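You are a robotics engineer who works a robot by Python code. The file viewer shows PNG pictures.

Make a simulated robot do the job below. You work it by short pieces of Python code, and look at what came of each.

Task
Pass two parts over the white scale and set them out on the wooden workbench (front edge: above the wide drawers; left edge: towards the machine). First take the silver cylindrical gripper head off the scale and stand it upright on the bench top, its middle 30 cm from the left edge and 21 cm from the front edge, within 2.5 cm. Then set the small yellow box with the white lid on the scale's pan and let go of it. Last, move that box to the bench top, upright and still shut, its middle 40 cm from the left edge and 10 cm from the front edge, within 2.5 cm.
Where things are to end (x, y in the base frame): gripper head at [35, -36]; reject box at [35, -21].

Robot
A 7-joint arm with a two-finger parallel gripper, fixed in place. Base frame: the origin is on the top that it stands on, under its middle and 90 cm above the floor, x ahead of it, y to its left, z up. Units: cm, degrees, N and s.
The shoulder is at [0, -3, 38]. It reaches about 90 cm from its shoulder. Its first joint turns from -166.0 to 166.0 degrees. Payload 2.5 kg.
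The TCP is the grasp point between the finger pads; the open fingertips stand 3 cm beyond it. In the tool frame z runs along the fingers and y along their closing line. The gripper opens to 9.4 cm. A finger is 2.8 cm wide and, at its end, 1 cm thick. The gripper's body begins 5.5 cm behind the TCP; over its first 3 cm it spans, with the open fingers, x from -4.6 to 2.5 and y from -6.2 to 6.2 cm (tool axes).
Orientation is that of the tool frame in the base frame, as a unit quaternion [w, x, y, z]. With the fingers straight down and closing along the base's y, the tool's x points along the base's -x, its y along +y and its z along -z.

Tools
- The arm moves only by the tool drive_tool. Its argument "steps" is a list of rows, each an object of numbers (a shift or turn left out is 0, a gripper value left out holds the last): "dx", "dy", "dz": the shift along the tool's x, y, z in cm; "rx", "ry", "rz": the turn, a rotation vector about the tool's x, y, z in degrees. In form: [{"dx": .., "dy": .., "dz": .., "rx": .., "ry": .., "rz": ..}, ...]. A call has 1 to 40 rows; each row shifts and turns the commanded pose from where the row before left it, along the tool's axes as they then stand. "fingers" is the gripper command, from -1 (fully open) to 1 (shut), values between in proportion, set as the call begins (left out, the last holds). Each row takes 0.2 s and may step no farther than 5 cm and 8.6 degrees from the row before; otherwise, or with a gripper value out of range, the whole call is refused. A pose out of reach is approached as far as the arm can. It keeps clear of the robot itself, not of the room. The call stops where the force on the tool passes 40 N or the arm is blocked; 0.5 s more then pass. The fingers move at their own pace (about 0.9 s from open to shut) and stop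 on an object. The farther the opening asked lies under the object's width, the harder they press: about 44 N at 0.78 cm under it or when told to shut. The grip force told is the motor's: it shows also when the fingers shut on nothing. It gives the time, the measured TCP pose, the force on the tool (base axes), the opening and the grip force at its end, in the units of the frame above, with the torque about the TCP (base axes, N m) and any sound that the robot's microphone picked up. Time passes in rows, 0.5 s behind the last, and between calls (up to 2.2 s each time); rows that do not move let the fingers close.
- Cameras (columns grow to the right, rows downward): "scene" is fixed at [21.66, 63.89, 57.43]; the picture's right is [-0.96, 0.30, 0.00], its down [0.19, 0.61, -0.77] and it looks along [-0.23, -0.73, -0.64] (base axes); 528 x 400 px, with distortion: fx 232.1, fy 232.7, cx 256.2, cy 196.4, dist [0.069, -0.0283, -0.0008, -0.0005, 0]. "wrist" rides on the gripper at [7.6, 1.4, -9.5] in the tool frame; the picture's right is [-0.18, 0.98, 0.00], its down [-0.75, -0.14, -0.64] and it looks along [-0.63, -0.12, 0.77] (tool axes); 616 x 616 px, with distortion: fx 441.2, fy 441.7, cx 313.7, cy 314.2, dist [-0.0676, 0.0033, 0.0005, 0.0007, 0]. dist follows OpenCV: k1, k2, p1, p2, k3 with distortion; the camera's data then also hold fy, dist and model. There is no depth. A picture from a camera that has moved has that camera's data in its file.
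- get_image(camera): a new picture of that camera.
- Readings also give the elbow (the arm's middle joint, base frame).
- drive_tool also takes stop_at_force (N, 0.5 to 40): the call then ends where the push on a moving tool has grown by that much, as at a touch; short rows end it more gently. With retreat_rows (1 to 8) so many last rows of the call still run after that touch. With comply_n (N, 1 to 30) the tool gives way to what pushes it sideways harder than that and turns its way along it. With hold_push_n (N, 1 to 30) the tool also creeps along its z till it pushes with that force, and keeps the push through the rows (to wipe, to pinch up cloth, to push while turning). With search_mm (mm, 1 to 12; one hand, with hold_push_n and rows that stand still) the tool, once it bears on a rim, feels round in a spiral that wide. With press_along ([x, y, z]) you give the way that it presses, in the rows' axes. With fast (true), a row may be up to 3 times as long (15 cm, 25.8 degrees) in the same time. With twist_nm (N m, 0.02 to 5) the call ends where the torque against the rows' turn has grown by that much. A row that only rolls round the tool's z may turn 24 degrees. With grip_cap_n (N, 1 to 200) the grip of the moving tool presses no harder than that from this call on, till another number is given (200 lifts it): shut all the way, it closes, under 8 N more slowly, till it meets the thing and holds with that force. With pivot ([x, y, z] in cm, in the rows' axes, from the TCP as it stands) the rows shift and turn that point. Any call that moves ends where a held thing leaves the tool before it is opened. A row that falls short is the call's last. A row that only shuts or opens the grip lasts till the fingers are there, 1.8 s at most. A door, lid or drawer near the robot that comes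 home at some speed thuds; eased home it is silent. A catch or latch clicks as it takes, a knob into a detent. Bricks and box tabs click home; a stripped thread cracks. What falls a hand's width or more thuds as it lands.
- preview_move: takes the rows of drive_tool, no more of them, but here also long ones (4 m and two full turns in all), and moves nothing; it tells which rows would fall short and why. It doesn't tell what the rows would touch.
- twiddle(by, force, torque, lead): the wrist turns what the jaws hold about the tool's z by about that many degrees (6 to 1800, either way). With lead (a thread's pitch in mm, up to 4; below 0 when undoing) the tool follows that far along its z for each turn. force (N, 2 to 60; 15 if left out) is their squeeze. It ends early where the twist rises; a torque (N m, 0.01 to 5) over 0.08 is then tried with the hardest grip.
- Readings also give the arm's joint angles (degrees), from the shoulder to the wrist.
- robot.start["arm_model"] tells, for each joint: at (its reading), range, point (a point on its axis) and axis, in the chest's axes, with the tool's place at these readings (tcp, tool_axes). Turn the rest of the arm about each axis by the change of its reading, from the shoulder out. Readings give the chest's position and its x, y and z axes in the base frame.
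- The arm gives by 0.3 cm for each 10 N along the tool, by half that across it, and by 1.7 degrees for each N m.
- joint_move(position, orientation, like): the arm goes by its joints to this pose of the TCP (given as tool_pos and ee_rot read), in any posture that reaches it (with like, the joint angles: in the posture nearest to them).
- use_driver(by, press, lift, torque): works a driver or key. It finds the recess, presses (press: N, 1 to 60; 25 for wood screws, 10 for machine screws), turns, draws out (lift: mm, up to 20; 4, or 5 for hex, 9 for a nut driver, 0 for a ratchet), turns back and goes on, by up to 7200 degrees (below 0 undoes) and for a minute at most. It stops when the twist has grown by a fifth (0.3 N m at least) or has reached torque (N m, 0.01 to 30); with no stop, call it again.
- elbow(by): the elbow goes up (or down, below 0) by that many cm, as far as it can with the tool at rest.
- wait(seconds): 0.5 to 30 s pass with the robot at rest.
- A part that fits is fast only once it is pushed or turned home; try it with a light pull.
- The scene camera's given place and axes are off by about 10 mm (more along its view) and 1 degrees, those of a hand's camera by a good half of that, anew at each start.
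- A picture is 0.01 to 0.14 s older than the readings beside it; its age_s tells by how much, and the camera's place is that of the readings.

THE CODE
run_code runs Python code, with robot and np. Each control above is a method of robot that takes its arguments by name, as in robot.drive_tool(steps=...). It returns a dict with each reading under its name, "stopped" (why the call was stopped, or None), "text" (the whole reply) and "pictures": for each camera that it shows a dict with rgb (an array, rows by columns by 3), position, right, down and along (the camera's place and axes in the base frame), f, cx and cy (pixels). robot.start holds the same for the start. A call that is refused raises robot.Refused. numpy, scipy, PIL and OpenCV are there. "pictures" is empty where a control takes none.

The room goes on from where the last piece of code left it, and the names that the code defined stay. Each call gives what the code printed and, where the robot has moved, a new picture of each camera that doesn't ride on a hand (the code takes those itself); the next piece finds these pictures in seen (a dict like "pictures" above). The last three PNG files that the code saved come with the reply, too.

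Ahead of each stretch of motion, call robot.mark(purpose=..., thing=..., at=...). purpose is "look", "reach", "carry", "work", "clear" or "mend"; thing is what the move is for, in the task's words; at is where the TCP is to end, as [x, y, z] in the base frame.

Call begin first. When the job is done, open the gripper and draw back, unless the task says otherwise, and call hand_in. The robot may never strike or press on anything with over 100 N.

Request:
begin()

```text
The code runs in /workdir/runs/start0.
clock: 0.0
tool_pos: [51.83, -11.01, 39.48]
ee_rot: [0.001, 0.0, 1.0, 0.0]
force: [-0.9, 0.2, 0.1]
wrist_torque: [-0.02, 0.03, -0.02]
gripper_width: 9.4
grasp_force: 0.0
joint angles: [8.1, 28.8, -1.1, 82.5, 0.6, 68.7, -9.2]
elbow: [20.68, -6.14, 68.2]
chest position: [-0.0, 0.0, 38.01]
chest axes: [[1.0, 0.0, 0.0], [0.0, 1.0, 0.0], [0.0, 0.0, 1.0]]
at 0 s; pictures: scene
```

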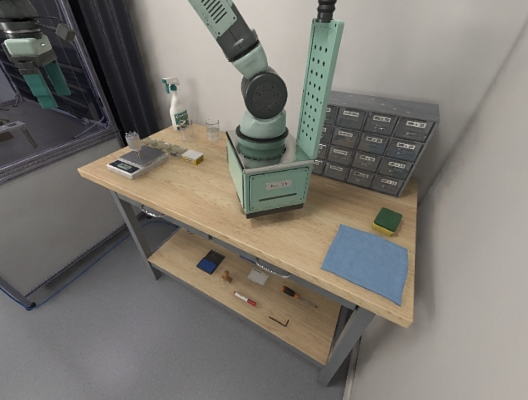

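```python
from PIL import Image
import cv2
print(robot.start.keys())
print(robot.start['text'])
print(robot.start['arm_model'])
s=robot.get_image(camera='scene'); w=robot.get_image(camera='wrist')
S=s['pictures']['scene']; W=w['pictures']['wrist']
print({k:v for k,v in S.items() if k!='rgb'}); print({k:v for k,v in W.items() if k!='rgb'})
Image.fromarray(S['rgb']).resize((1584,1200),Image.LANCZOS).save('s.png')
Image.fromarray(S['rgb'][90:210,70:250]).resize((1440,960),Image.LANCZOS).save('sc.png')
Image.fromarray(W['rgb']).resize((1232,1232),Image.LANCZOS).save('w.png')
```

```text
dict_keys(['stopped', 'text', 'clock', 'tool_pos', 'ee_rot', 'force', 'wrist_torque', 'gripper_width', 'grasp_force', 'joint angles', 'elbow', 'chest position', 'chest axes', 'pictures', 'arm_model'])
clock: 0.0
tool_pos: [51.83, -11.01, 39.48]
ee_rot: [0.001, 0.0, 1.0, 0.0]
force: [-0.9, 0.2, 0.1]
wrist_torque: [-0.02, 0.03, -0.02]
gripper_width: 9.4
grasp_force: 0.0
joint angles: [8.1, 28.8, -1.1, 82.5, 0.6, 68.7, -9.2]
elbow: [20.68, -6.14, 68.2]
chest position: [-0.0, 0.0, 38.01]
chest axes: [[1.0, 0.0, 0.0], [0.0, 1.0, 0.0], [0.0, 0.0, 1.0]]
{'at': [8.11, 28.81, -1.06, 82.52, 0.55, 68.68, -9.24], 'range': [[-164.0, 164.0], [-84.0, 118.0], [-147.0, 147.0], [2.0, 147.0], [-164.0, 164.0], [-115.0, 115.0], [-172.0, 172.0]], 'point': [[0.0, -3.0, -11.0], [0.0, -3.0, 0.0], [5.23, -3.75, 9.62], [20.67, -6.01, 30.25], [31.55, -7.75, 29.95], [51.83, -11.05, 21.93], [51.83, -11.05, 14.93]], 'axis': [[0.0, 0.0, -1.0], [0.1411, 0.99, 0.0], [0.477, -0.068, 0.8763], [0.1571, 0.9875, -0.0089], [0.9195, -0.1496, -0.3636], [0.1606, 0.987, 0.0], [0.0, 0.0, -1.0]], 'slides': [False, False, False, False, False, False, False], 'tcp': [51.83, -11.05, 1.43], 'tool_axes': [[-1.0, 0.0, 0.0], [0.0, 1.0, 0.0], [0.0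, 0.0, -1.0]]}
{'position': array([21.66, 63.89, 57.43]), 'right': array([-0.9552,  0.2961,  0.    ]), 'down': array([ 0.1894,  0.6112, -0.7685]), 'along': array([-0.2275, -0.7341, -0.6398]), 'f': 232.1, 'cx': 256.2, 'cy': 196.4, 'fy': 232.7, 'dist': array([ 0.069 , -0.0283, -0.0008, -0.0005,  0.    ]), 'model': 'radial', 'age_s': 0.108}
{'position': array([44.38, -9.58, 48.91]), 'right': array([1.835e-01, 9.830e-01, 5.000e-04]), 'down': array([ 0.7526, -0.1408,  0.6433]), 'along': array([ 0.6324, -0.1177, -0.7656]), 'f': 441.2, 'cx': 313.7, 'cy': 314.2, 'fy': 441.7, 'dist': array([-0.0676,  0.0033,  0.0005,  0.0007,  0.    ]), 'model': 'radial', 'age_s': 0.03}
at 0 s; pictures: s.png, sc.png, w.png
```

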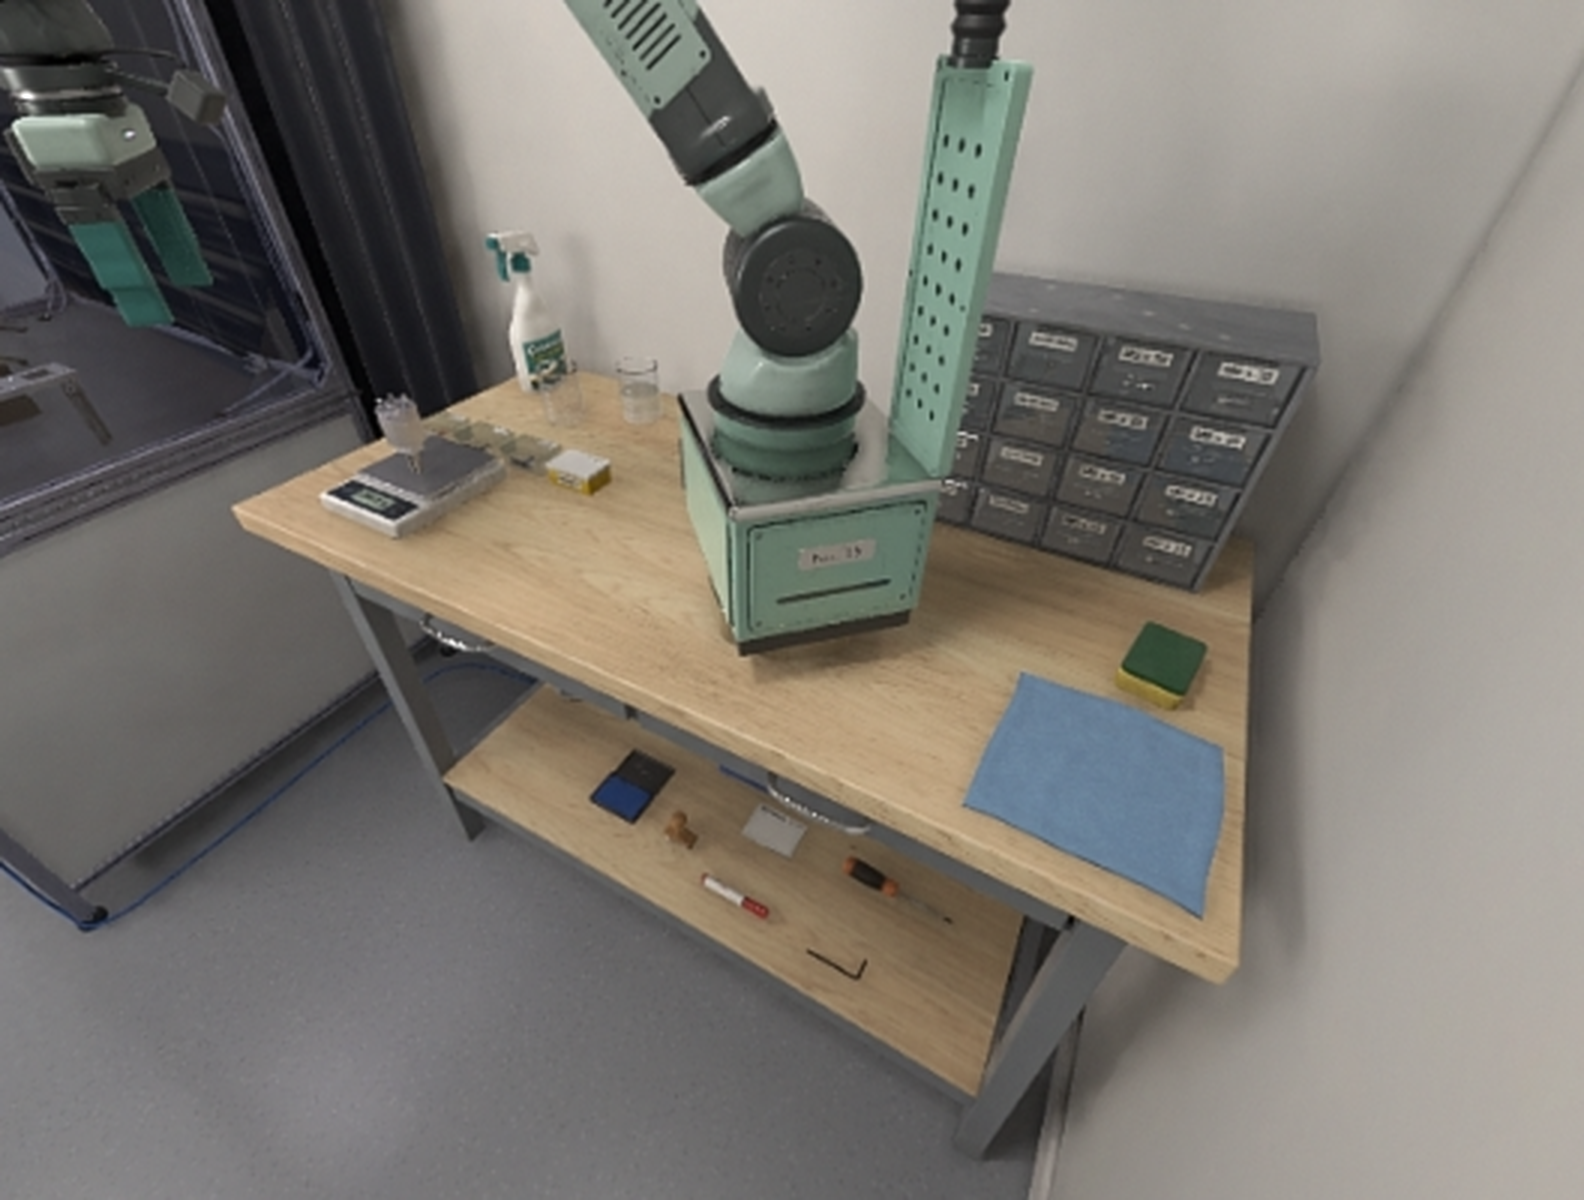

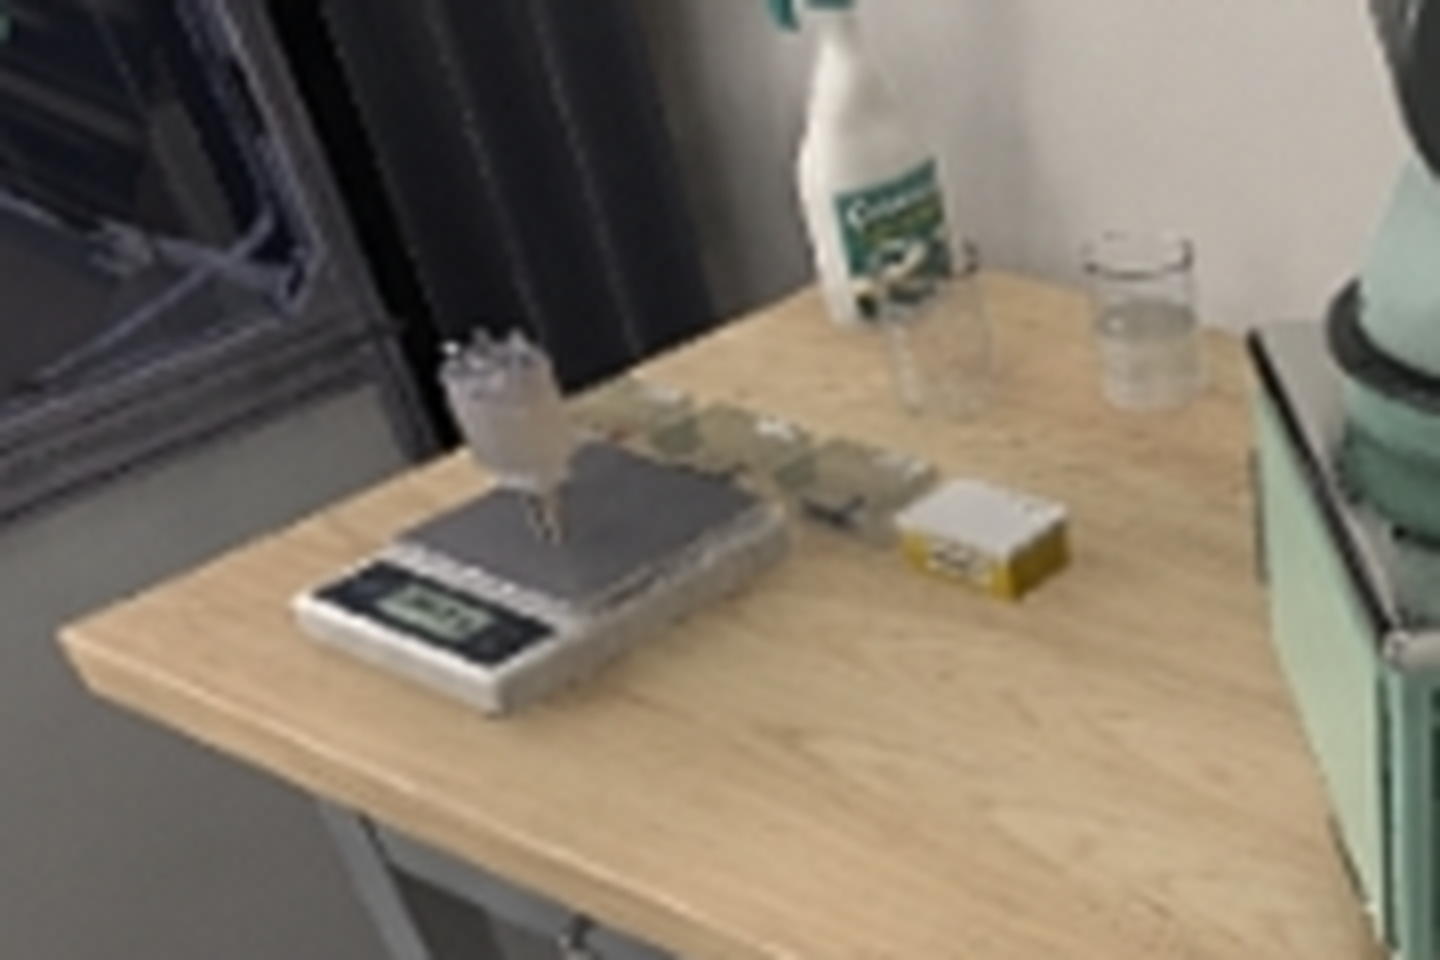

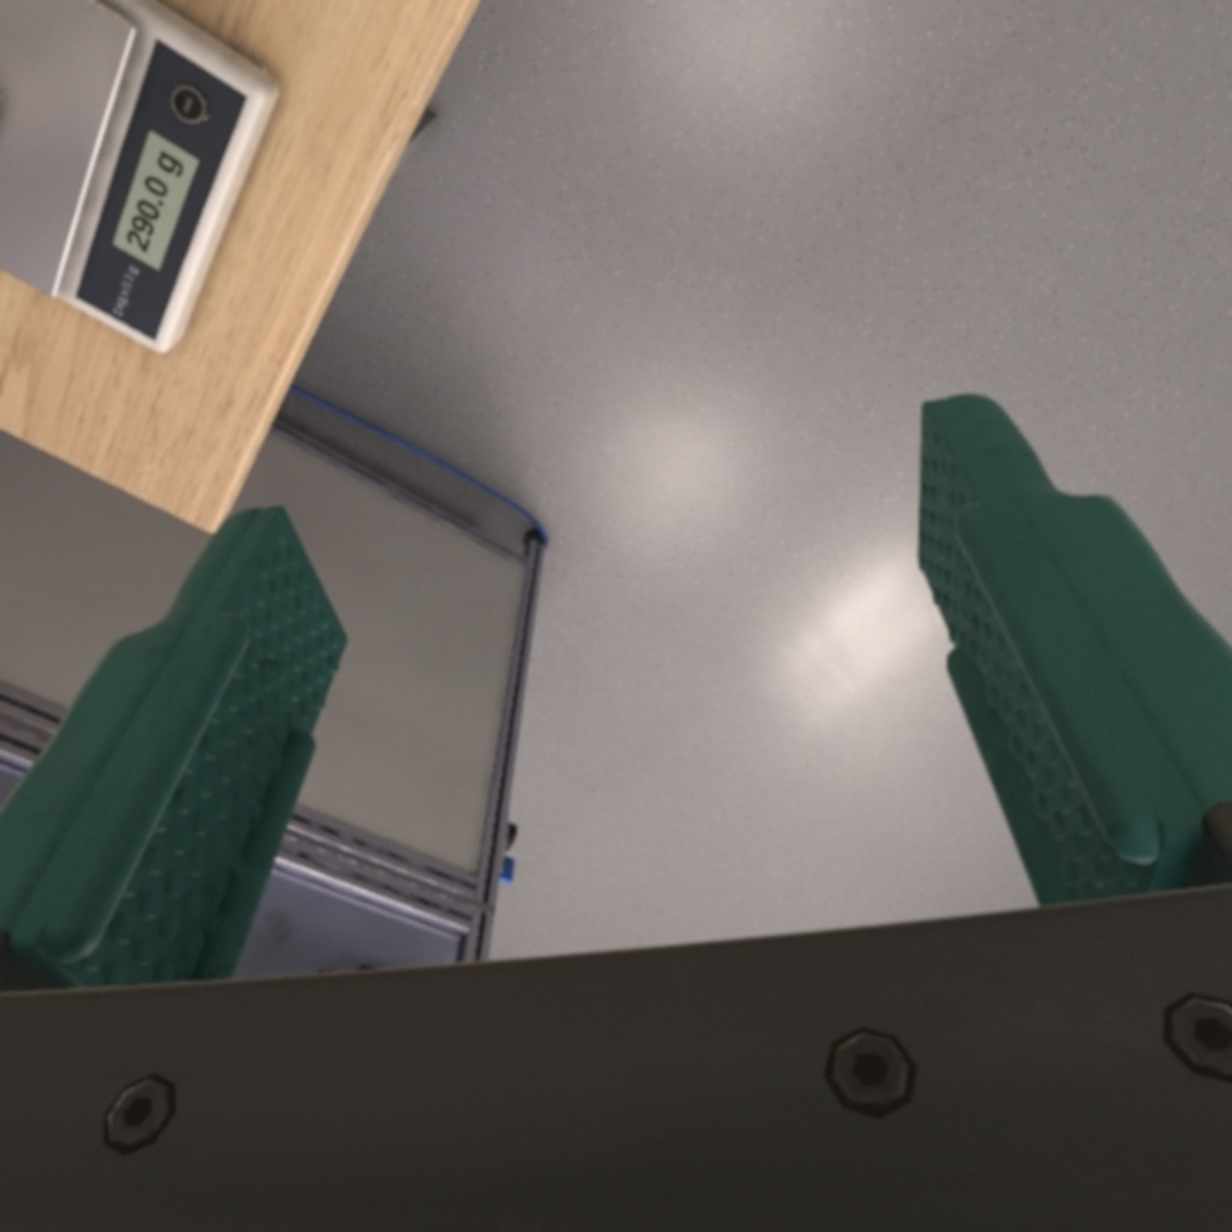

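```python
from scipy.spatial.transform import Rotation as Rot, Slerp
np.set_printoptions(precision=2,suppress=True)
def Kd(P): return np.array([[P['f'],0,P['cx']],[0,P['fy'],P['cy']],[0,0,1.]]),np.array(P['dist'],float)
def ray(P,u,v):
    K,d=Kd(P)
    x,y=cv2.undistortPointsIter(np.array([[[u,v]]],float),K,d,None,None,(3,100,1e-9))[0,0]
    r=x*np.array(P['right'])+y*np.array(P['down'])+np.array(P['along'])
    return np.array(P['position']),r/np.linalg.norm(r)
def onz(P,u,v,z=0):
    o,r=ray(P,u,v); return o+r*(z-o[2])/r[2]
def proj(P,X):
    K,d=Kd(P); X=np.atleast_2d(np.array(X,float))-P['position']
    C=np.stack([X@P['right'],X@P['down'],X@P['along']],1)
    return cv2.projectPoints(C,np.zeros(3),np.zeros(3),K,d)[0][:,0]
def tri(*obs):
    A=np.zeros((3,3));b=np.zeros(3);L=[]
    for P,u,v in obs:
        o,r=ray(P,u,v);M=np.eye(3)-np.outer(r,r);A+=M;b+=M@o;L.append((o,M))
    X=np.linalg.solve(A,b)
    return X,[round(float(np.linalg.norm(M@(X-o))),2) for o,M in L]
def sc(u,v): return (70+(u+.5)/8-.5,90+(v+.5)/8-.5)
def s3(u,v): return ((u+.5)/3-.5,(v+.5)/3-.5)
def w2(u,v): return ((u+.5)/2-.5,(v+.5)/2-.5)
print('bench FL',onz(S,*sc(58,635)),onz(W,*w2(213,533)), tri((S,*sc(58,635)),(W,*w2(213,533))))
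print('bench FR',onz(S,*s3(1238,966)),'BR',onz(S,*s3(1253,540)))
print('left edge',onz(S,*sc(810,290)),onz(W,*w2(0,429)))
print('front edge',onz(W,*w2(478,0)))
for z in (0,2,3):
    print(z,'scale',[onz(S,*sc(*p),z) for p in [(292,600),(495,678),(785,510)]],[onz(W,*w2(*p),z) for p in [(165,350),(277,85)]])
print('pan corners',tri((S,*sc(395,540)),(W,*w2(54,295))),tri((S,*sc(580,610)),(W,*w2(135,28))))
print('pan',[onz(S,*sc(*p),3.3) for p in [(395,540),(580,610),(762,497),(605,440)]])
print('box bottom',[onz(S,*sc(*p),0) for p in [(907,565),(1012,602),(1072,555)]])
for z in (3,4,5): print('box top',[onz(S,*sc(*p),z) for p in [(895,520),(1003,553),(1068,508),(960,480)]])
print('head',onz(S,*sc(535,475),3.3),onz(S,*sc(550,540),3.3))
for X in ([35,-36,0],[35,-21,0]): 
    p=proj(S,X)[0]; print((p-[70,90]+.5)*8)
```

```text
bench FL [ 70.18 -42.78   0.  ] [ 71.34 -43.03   0.  ] (array([ 70.81, -43.05,  -0.04]), [0.5, 0.5])
bench FR [-19.79  51.63   0.  ] BR [-65.31   7.44   0.  ]
left edge [ 30.36 -79.48   0.  ] [ 61.34 -52.97   0.  ]
front edge [ 46.04 -16.96   0.  ]
0 scale [array([ 59.07, -43.22,   0.  ]), array([ 47.84, -31.83,   0.  ]), array([ 32.91, -46.24,   0.  ])] [array([ 58.88, -39.81,   0.  ]), array([ 47.44, -27.63,   0.  ])]
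2 scale [array([ 57.77, -39.49,   2.  ]), array([ 46.93, -28.49,   2.  ]), array([ 32.51, -42.4 ,   2.  ])] [array([ 58.28, -38.57,   2.  ]), array([ 47.31, -26.89,   2.  ])]
3 scale [array([ 57.12, -37.63,   3.  ]), array([ 46.47, -26.83,   3.  ]), array([ 32.32, -40.48,   3.  ])] [array([ 57.99, -37.95,   3.  ]), array([ 47.25, -26.52,   3.  ])]
pan corners (array([ 53.3 , -42.51,   3.12]), [0.56, 0.56]) (array([ 43.2 , -32.1 ,   3.03]), [0.44, 0.44])
pan [array([ 52.66, -42.31,   3.3 ]), array([ 42.7 , -31.87,   3.3 ]), array([ 33.48, -41.84,   3.3 ]), array([ 42.32, -51.67,   3.3 ])]
box bottom [array([ 26.31, -37.58,   0.  ]), array([ 20.9 , -31.74,   0.  ]), array([ 16.95, -35.97,   0.  ])]
box top [array([ 26.37, -37.55,   3.  ]), array([ 20.86, -32.08,   3.  ]), array([ 16.71, -36.14,   3.  ]), array([ 22.4 , -41.31,   3.  ])]
box top [array([ 26.29, -35.68,   4.  ]), array([ 20.87, -30.32,   4.  ]), array([ 16.8 , -34.31,   4.  ]), array([ 22.38, -39.38,   4.  ])]
box top [array([ 26.2 , -33.82,   5.  ]), array([ 20.89, -28.55,   5.  ]), array([ 16.89, -32.47,   5.  ]), array([ 22.37, -37.45,   5.  ])]
head [ 45.97 -48.16   3.3 ] [ 44.66 -40.     3.3 ]
[750.66 601.7 ]
[753.18 752.62]
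at 0 s; pictures: none, as the robot has not moved
```

```python
ims=[robot.get_image(camera='scene')['pictures']['scene']['rgb'].astype(float) for i in range(4)]
A=np.mean(ims,0).astype(np.uint8)
Image.fromarray(A[122:182,102:182]).resize((1440,1080),Image.BICUBIC).save('a.png')
Image.fromarray(A[130:175,150:210]).resize((1440,1080),Image.BICUBIC).save('b.png')
```

```text
at 0 s; pictures: a.png, b.png
```

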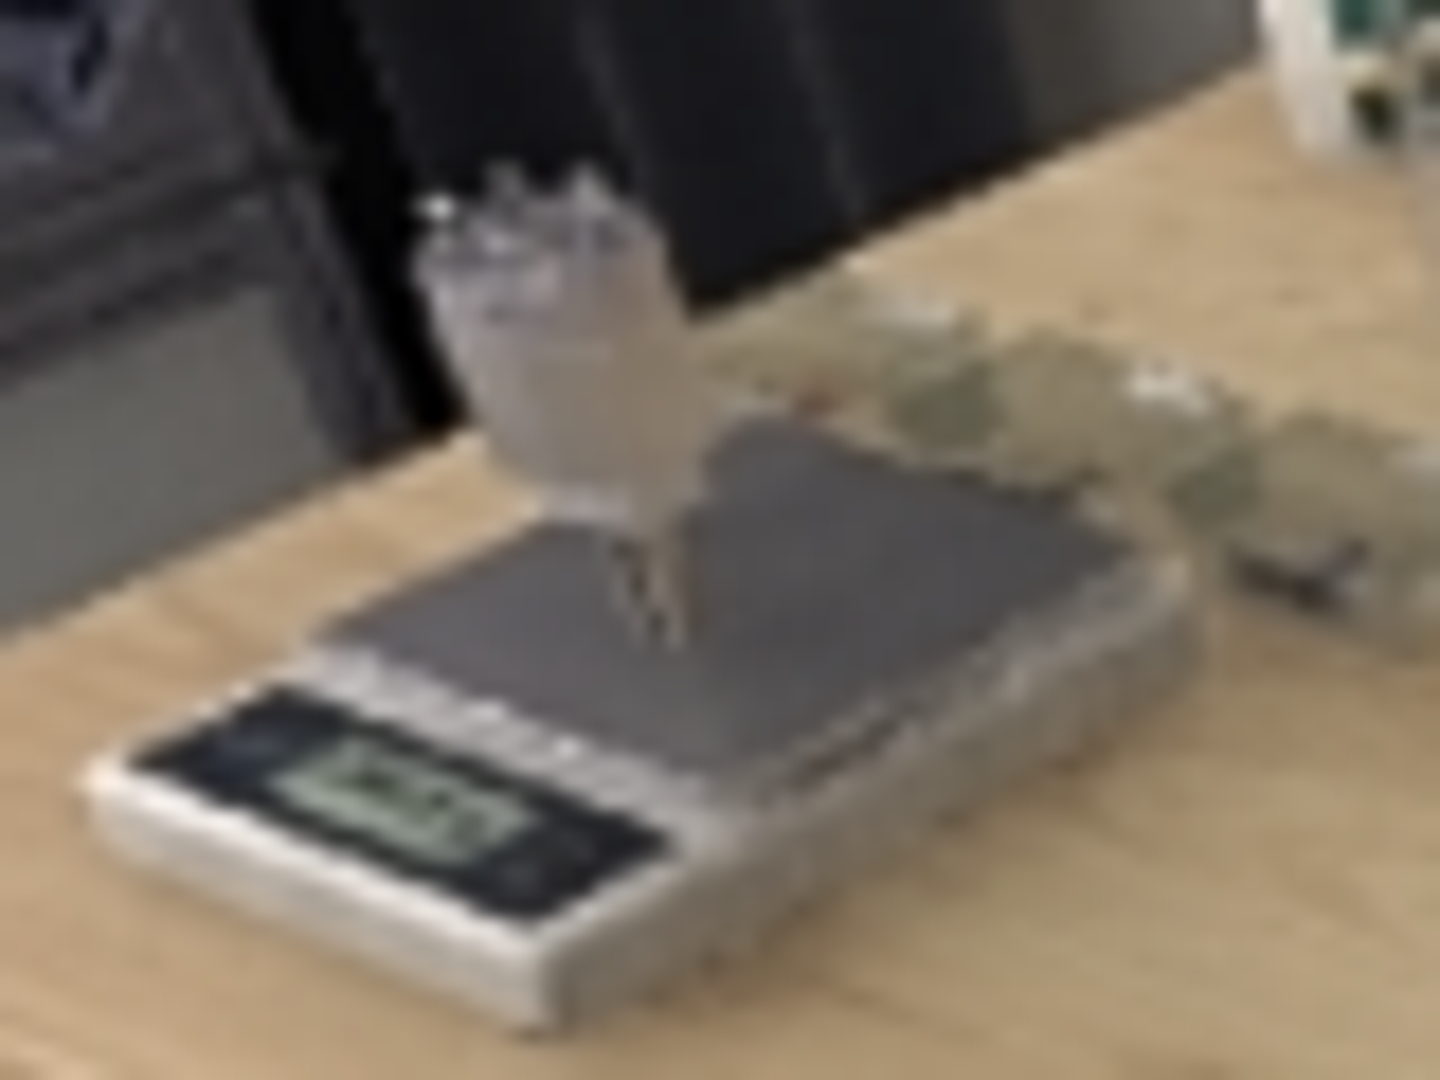

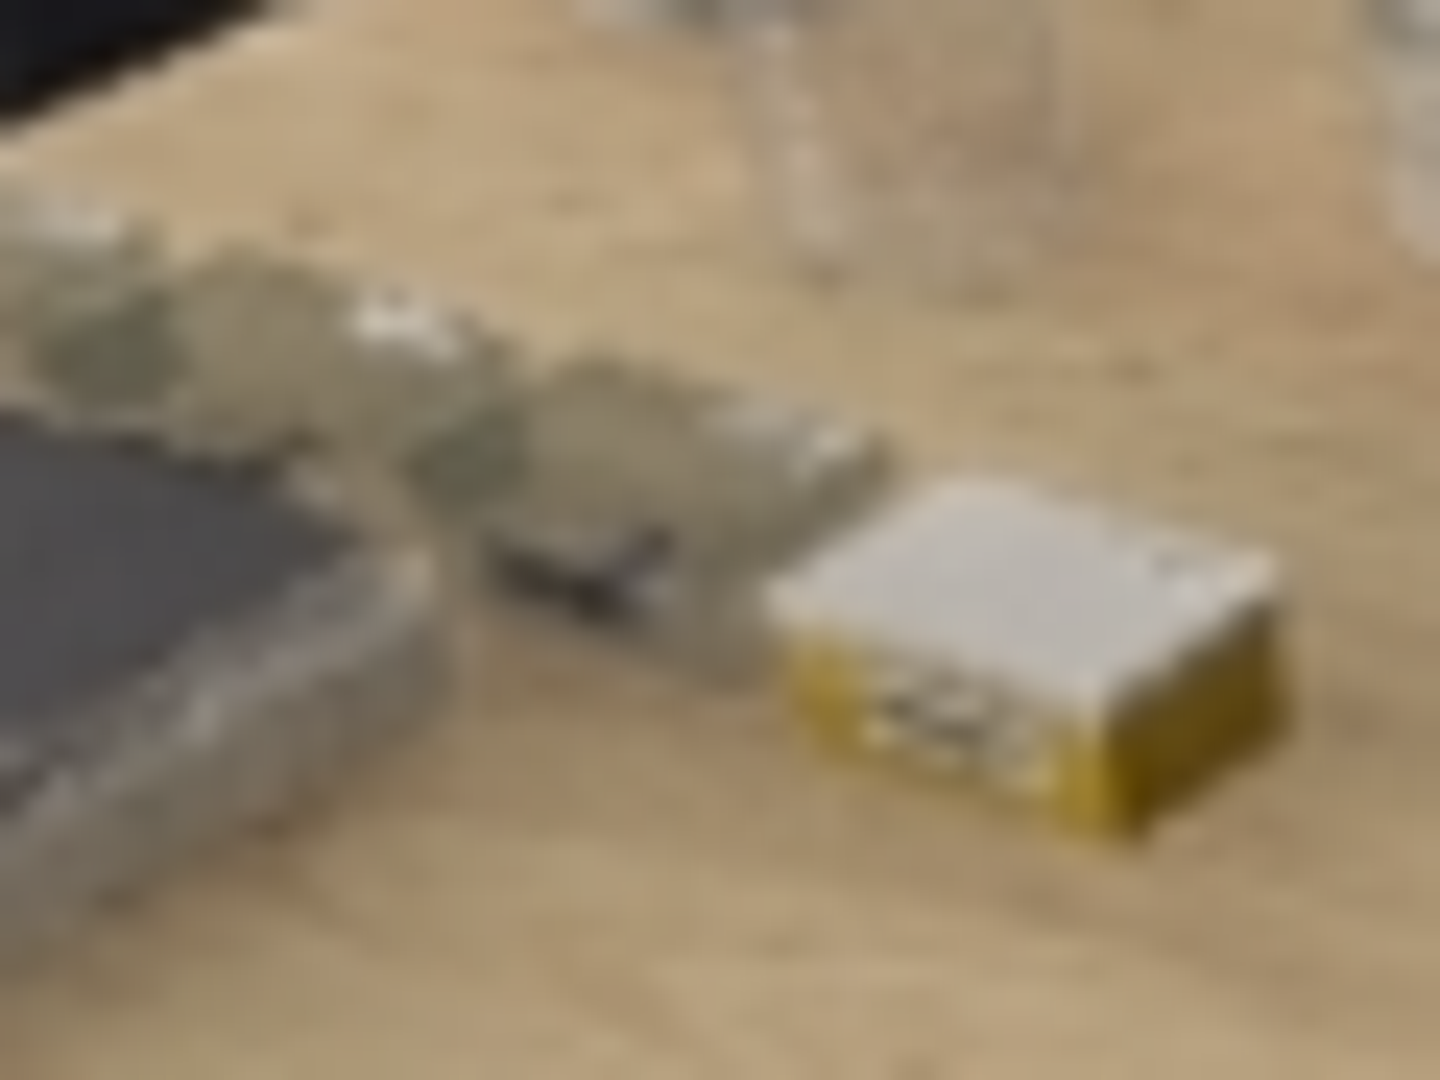

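```python
def a18(u,v): return (102+(u+.5)/18-.5,122+(v+.5)/18-.5)
print('foot',onz(S,*a18(662,648),3.1))
for z in (9,10,11,12,13,14,15,16): print(z,onz(S,*a18(540,235),z))
state={'r':robot.start}
def pose():
    r=state['r'];q=r['ee_rot'];return np.array(r['tool_pos'],float),Rot.from_quat([q[1],q[2],q[3],q[0]])
def down(yaw): return Rot.from_euler('z',yaw,degrees=True)*Rot.from_matrix(np.diag([-1.,1,-1]))
def plan(pts,R1=None,speed=18,blend=4,rotspan=(0,1),nmin=3):
    p0,R0=pose(); R1=R0 if R1 is None else R1
    P=[p0]+[np.array(p,float) for p in pts]; C=[P[0]]
    for i in range(1,len(P)-1):
        a,b,c=P[i-1],P[i],P[i+1]
        r=min(blend,np.linalg.norm(b-a)*.5,np.linalg.norm(c-b)*.5)
        s=b+(a-b)/np.linalg.norm(a-b)*r; e=b+(c-b)/np.linalg.norm(c-b)*r
        C+=[(1-t)**2*s+2*t*(1-t)*b+t*t*e for t in np.linspace(0,1,12)]
    C.append(P[-1]);C=np.array(C);L=np.r_[0,np.cumsum(np.linalg.norm(np.diff(C,axis=0),axis=1)+1e-9)]
    ang=np.degrees((R0.inv()*R1).magnitude())
    n=int(np.ceil(max(nmin,1.5*L[-1]/(speed*.2),1.5*ang/8.0/(rotspan[1]-rotspan[0]))))
    n=min(n,40); sl=Slerp([0,1],Rot.concatenate([R0,R1])); rows=[];pp,RR=p0,R0
    for t in np.linspace(0,1,n+1)[1:]:
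        s=3*t*t-2*t**3
        p=np.array([np.interp(s*L[-1],L,C[:,k]) for k in range(3)])
        R=sl(float(np.clip((s-rotspan[0])/(rotspan[1]-rotspan[0]),0,1)))
        d=RR.inv().apply(p-pp); rv=np.degrees((RR.inv()*R).as_rotvec())
        rows.append(dict(zip(['dx','dy','dz','rx','ry','rz'],map(float,np.r_[d,rv]))));pp,RR=p,R
    return rows
def drive(rows,**k):
    r=robot.drive_tool(steps=rows,**k);state['r']=r;print(r['text']);return r
def wpic(name='w.png'):
    P=robot.get_image(camera='wrist')['pictures']['wrist']
    Image.fromarray(P['rgb']).resize((1232,1232),Image.LANCZOS).save(name);return P
def crop(P,u0,v0,w,h,k,name):
    Image.fromarray(P['rgb'][v0:v0+h,u0:u0+w]).resize((w*k,h*k),Image.BICUBIC).save(name)
    return lambda u,v:(u0+(u+.5)/k-.5,v0+(v+.5)/k-.5)
T=[42,-35,28]
rows=plan([T],down(-45),speed=23)
print(robot.preview_move(steps=rows)['text'])
robot.mark(purpose='reach',thing='silver cylindrical gripper head',at=T)
drive(rows)
W1=wpic()
```

```text
foot [ 44.72 -39.95   3.1 ]
9 [ 46.47 -51.5    9.  ]
10 [ 45.96 -49.11  10.  ]
11 [ 45.45 -46.73  11.  ]
12 [ 44.94 -44.35  12.  ]
13 [ 44.42 -41.97  13.  ]
14 [ 43.91 -39.58  14.  ]
15 [ 43.4 -37.2  15. ]
16 [ 42.89 -34.82  16.  ]
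every row is in reach
clock: 2.5
tool_pos: [41.92, -35.15, 28.04]
ee_rot: [-0.001, 0.383, 0.924, 0.0]
force: [0.5, -0.2, -1.4]
wrist_torque: [0.01, -0.03, 0.01]
gripper_width: 9.4
grasp_force: 0.1
joint angles: [28.3, 37.2, -13.5, 90.4, 10.0, 53.7, 0.2]
elbow: [21.57, -15.59, 64.95]
joints allow a turn about the tool's z of: [210.0, -220.0]
chest position: [-0.0, 0.0, 38.01]
chest axes: [[1.0, 0.0, 0.0], [0.0, 1.0, 0.0], [0.0, 0.0, 1.0]]
at 2 s; pictures: scene, w.png
```

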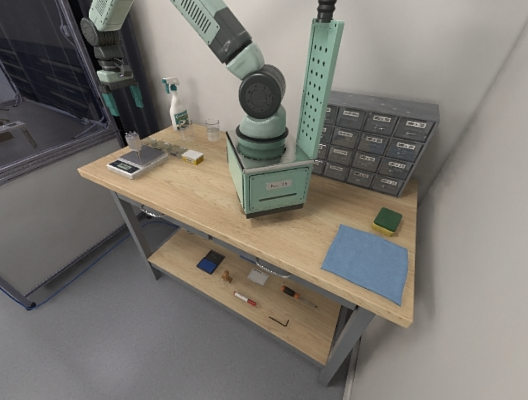

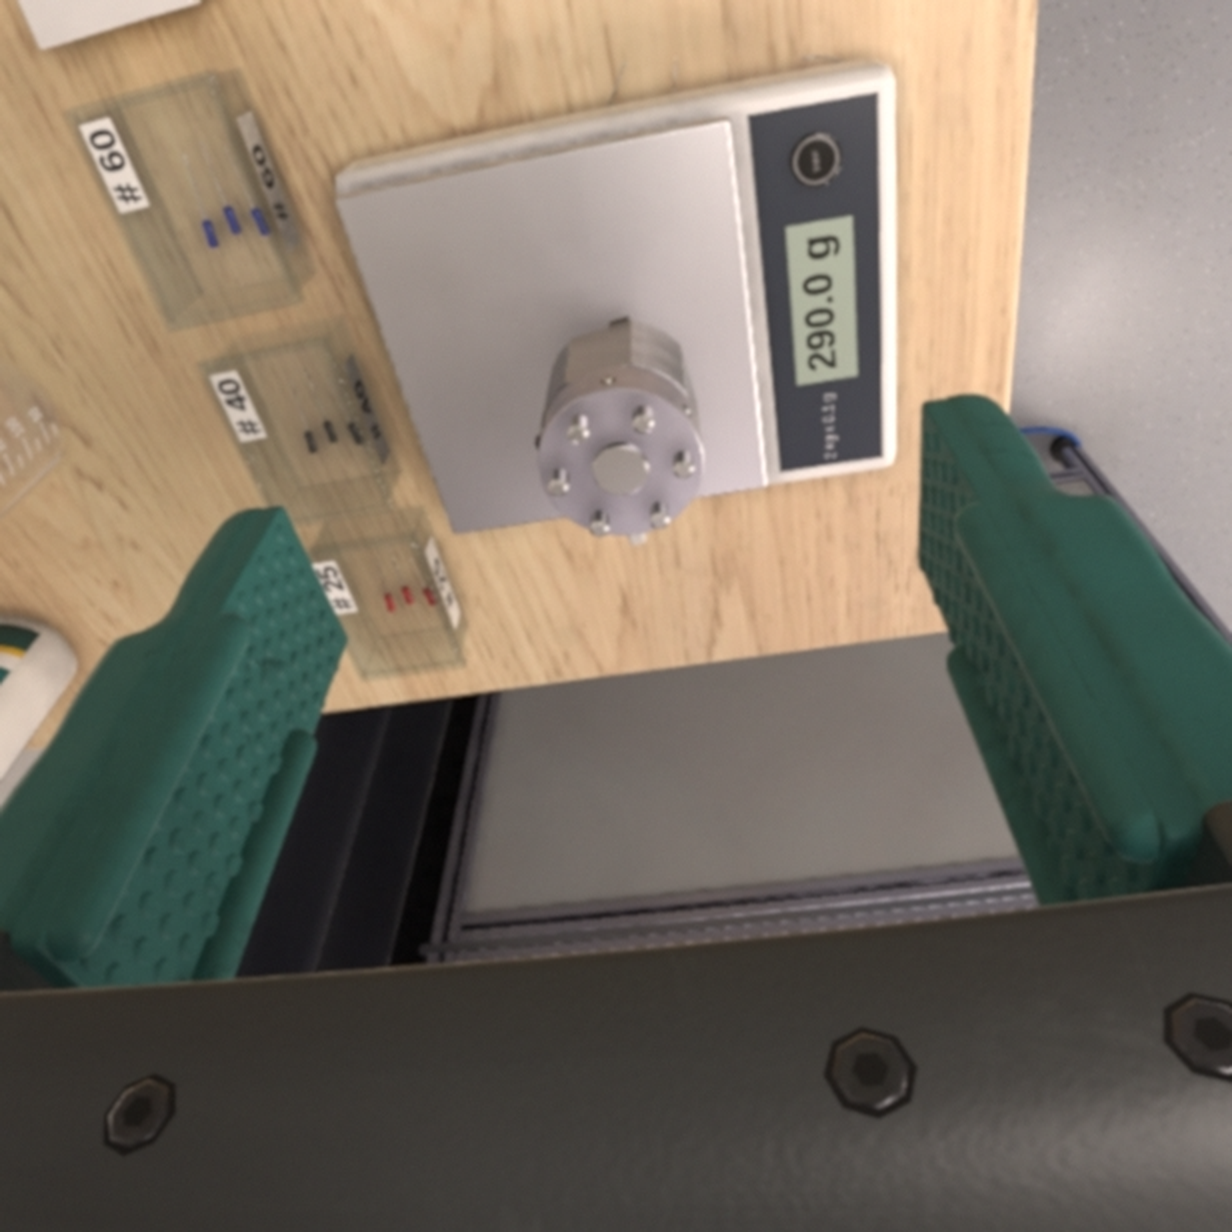

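```python
f=crop(W1,250,140,130,145,8,'a.png')
print('top',tri((S,*a18(540,235)),(W1,*w2(621,461))))
for z in (12,13,13.5,14):
    print(z,onz(W1,*w2(621,461),z),np.linalg.norm(onz(W1,*w2(538,465),z)-onz(W1,*w2(705,459),z)))
print('pan FL',tri((W1,*w2(766,486)),(W,*w2(54,295))),'pan FR',tri((W1,*w2(729,122)),(W,*w2(135,28))))
print('disp',tri((W1,*w2(853,215)),(W,*w2(199,160))),tri((W1,*w2(797,386)),(W,*w2(113,243))))
print('pan',[onz(W1,*w2(*p),3.0) for p in [(766,486),(729,122),(339,200),(453,533)]])
for z in (0,1,2): print('body',z,[onz(W1,*w2(*p),z) for p in [(352,162),(600,107),(868,60)]])
print('box',[onz(W1,*w2(*p),3.0) for p in [(43,49),(200,2),(19,0)]], tri((W1,*w2(43,49)),(S,*sc(960,480))))
print('bin60',[onz(W1,*w2(*p),3.0) for p in [(68,108),(240,70),(313,270)]])
print('front',[onz(W1,*w2(*p),0) for p in [(1038,0),(1010,400)]],'left',[onz(W1,*w2(*p),0) for p in [(325,714),(945,632)]])
print(proj(W1,[[35,-36,0]])*2)
```

```text
top (array([ 44.39, -39.79,  14.  ]), [0.44, 0.44])
12 [ 45.46 -40.72  12.  ] 5.478725118639056
13 [ 45.16 -40.26  13.  ] 5.265129597444549
13.5 [ 45.01 -40.03  13.5 ] 5.158331836847298
14 [ 44.85 -39.79  14.  ] 5.051534076250043
pan FL (array([ 53.73, -41.81,   3.98]), [0.09, 0.09]) pan FR (array([ 43.62, -31.49,   3.91]), [0.02, 0.02])
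disp (array([ 49.4 , -31.39,   3.36]), [0.02, 0.02]) (array([ 52.12, -37.72,   3.23]), [0.05, 0.05])
pan [array([ 54.28, -42.26,   3.  ]), array([ 43.76, -31.56,   3.  ]), array([ 33.38, -41.66,   3.  ]), array([ 43.76, -52.5 ,   3.  ])]
body 0 [array([ 32.86, -41.16,   0.  ]), array([ 39.93, -34.14,   0.  ]), array([ 47.2 , -27.18,   0.  ])]
body 1 [array([ 32.99, -40.83,   1.  ]), array([ 39.87, -34.  ,   1.  ]), array([ 46.95, -27.22,   1.  ])]
body 2 [array([ 33.12, -40.51,   2.  ]), array([ 39.82, -33.86,   2.  ]), array([ 46.7 , -27.27,   2.  ])]
box [array([ 22.49, -42.57,   3.  ]), array([ 26.81, -38.3 ,   3.  ]), array([ 21.37, -41.49,   3.  ])] (array([ 22.31, -42.79,   2.3 ]), [0.12, 0.12])
bin60 [array([ 23.77, -44.  ,   3.  ]), array([ 28.7 , -39.54,   3.  ]), array([ 33.56, -44.63,   3.  ])]
front [array([ 50.88, -22.12,  -0.  ]), array([ 62.1 , -33.43,   0.  ])] left [array([ 43.77, -70.78,   0.  ]), array([ 70.05, -44.94,   0.  ])]
[[461.23  71.42]]
at 2 s; pictures: a.png
```

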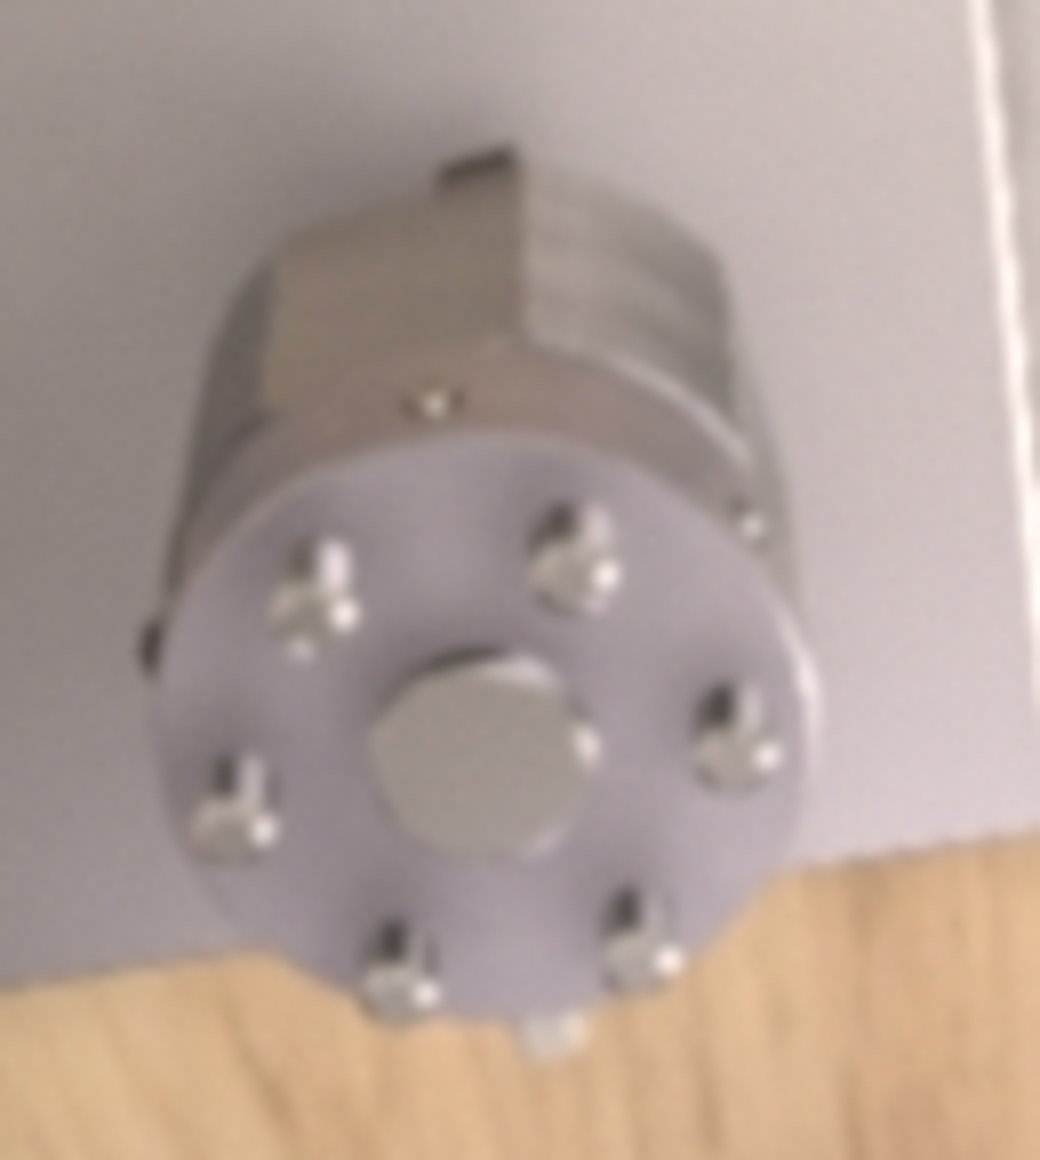

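```python
p,R=pose()
for y in (-4.7,4.7):
    for x in (1.4,-1.4):
        print(x,y,(proj(W1,p+R.apply([x,y,3]))[0]+.5)*2-.5)
print(R.inv().apply(W1['position']-p),R.inv().apply(W1['right']),R.inv().apply(W1['down']),R.inv().apply(W1['along']))
pose1=pose()
q=robot.start['ee_rot'];pose0=(np.array(robot.start['tool_pos']),Rot.from_quat([q[1],q[2],q[3],q[0]]))
fl=crop(W1,90,240,110,110,10,'a.png'); fr=crop(W1,440,185,110,110,10,'b.png')
S1=seen['scene']; fs=crop(S1,85,70,90,100,12,'c.png')
for y in (-4.7,4.7):
    for x in (1.4,-1.4):
        print(x,y,(proj(S1,p+R.apply([x,y,3]))[0]-[85,70]+.5)*12-.5)
```

```text
1.4 -4.7 [325.4  468.83]
-1.4 -4.7 [385.9  601.58]
1.4 4.7 [913.54 366.24]
-1.4 4.7 [911.83 520.62]
[ 7.47  1.5  -9.6 ] [-0.19  0.98  0.  ] [-0.75 -0.14 -0.64] [-0.63 -0.12  0.77]
1.4 -4.7 [650.2 458.1]
-1.4 -4.7 [587.47 442.65]
1.4 4.7 [392.3 553.9]
-1.4 4.7 [327.34 536.21]
at 2 s; pictures: a.png, b.png, c.png
```

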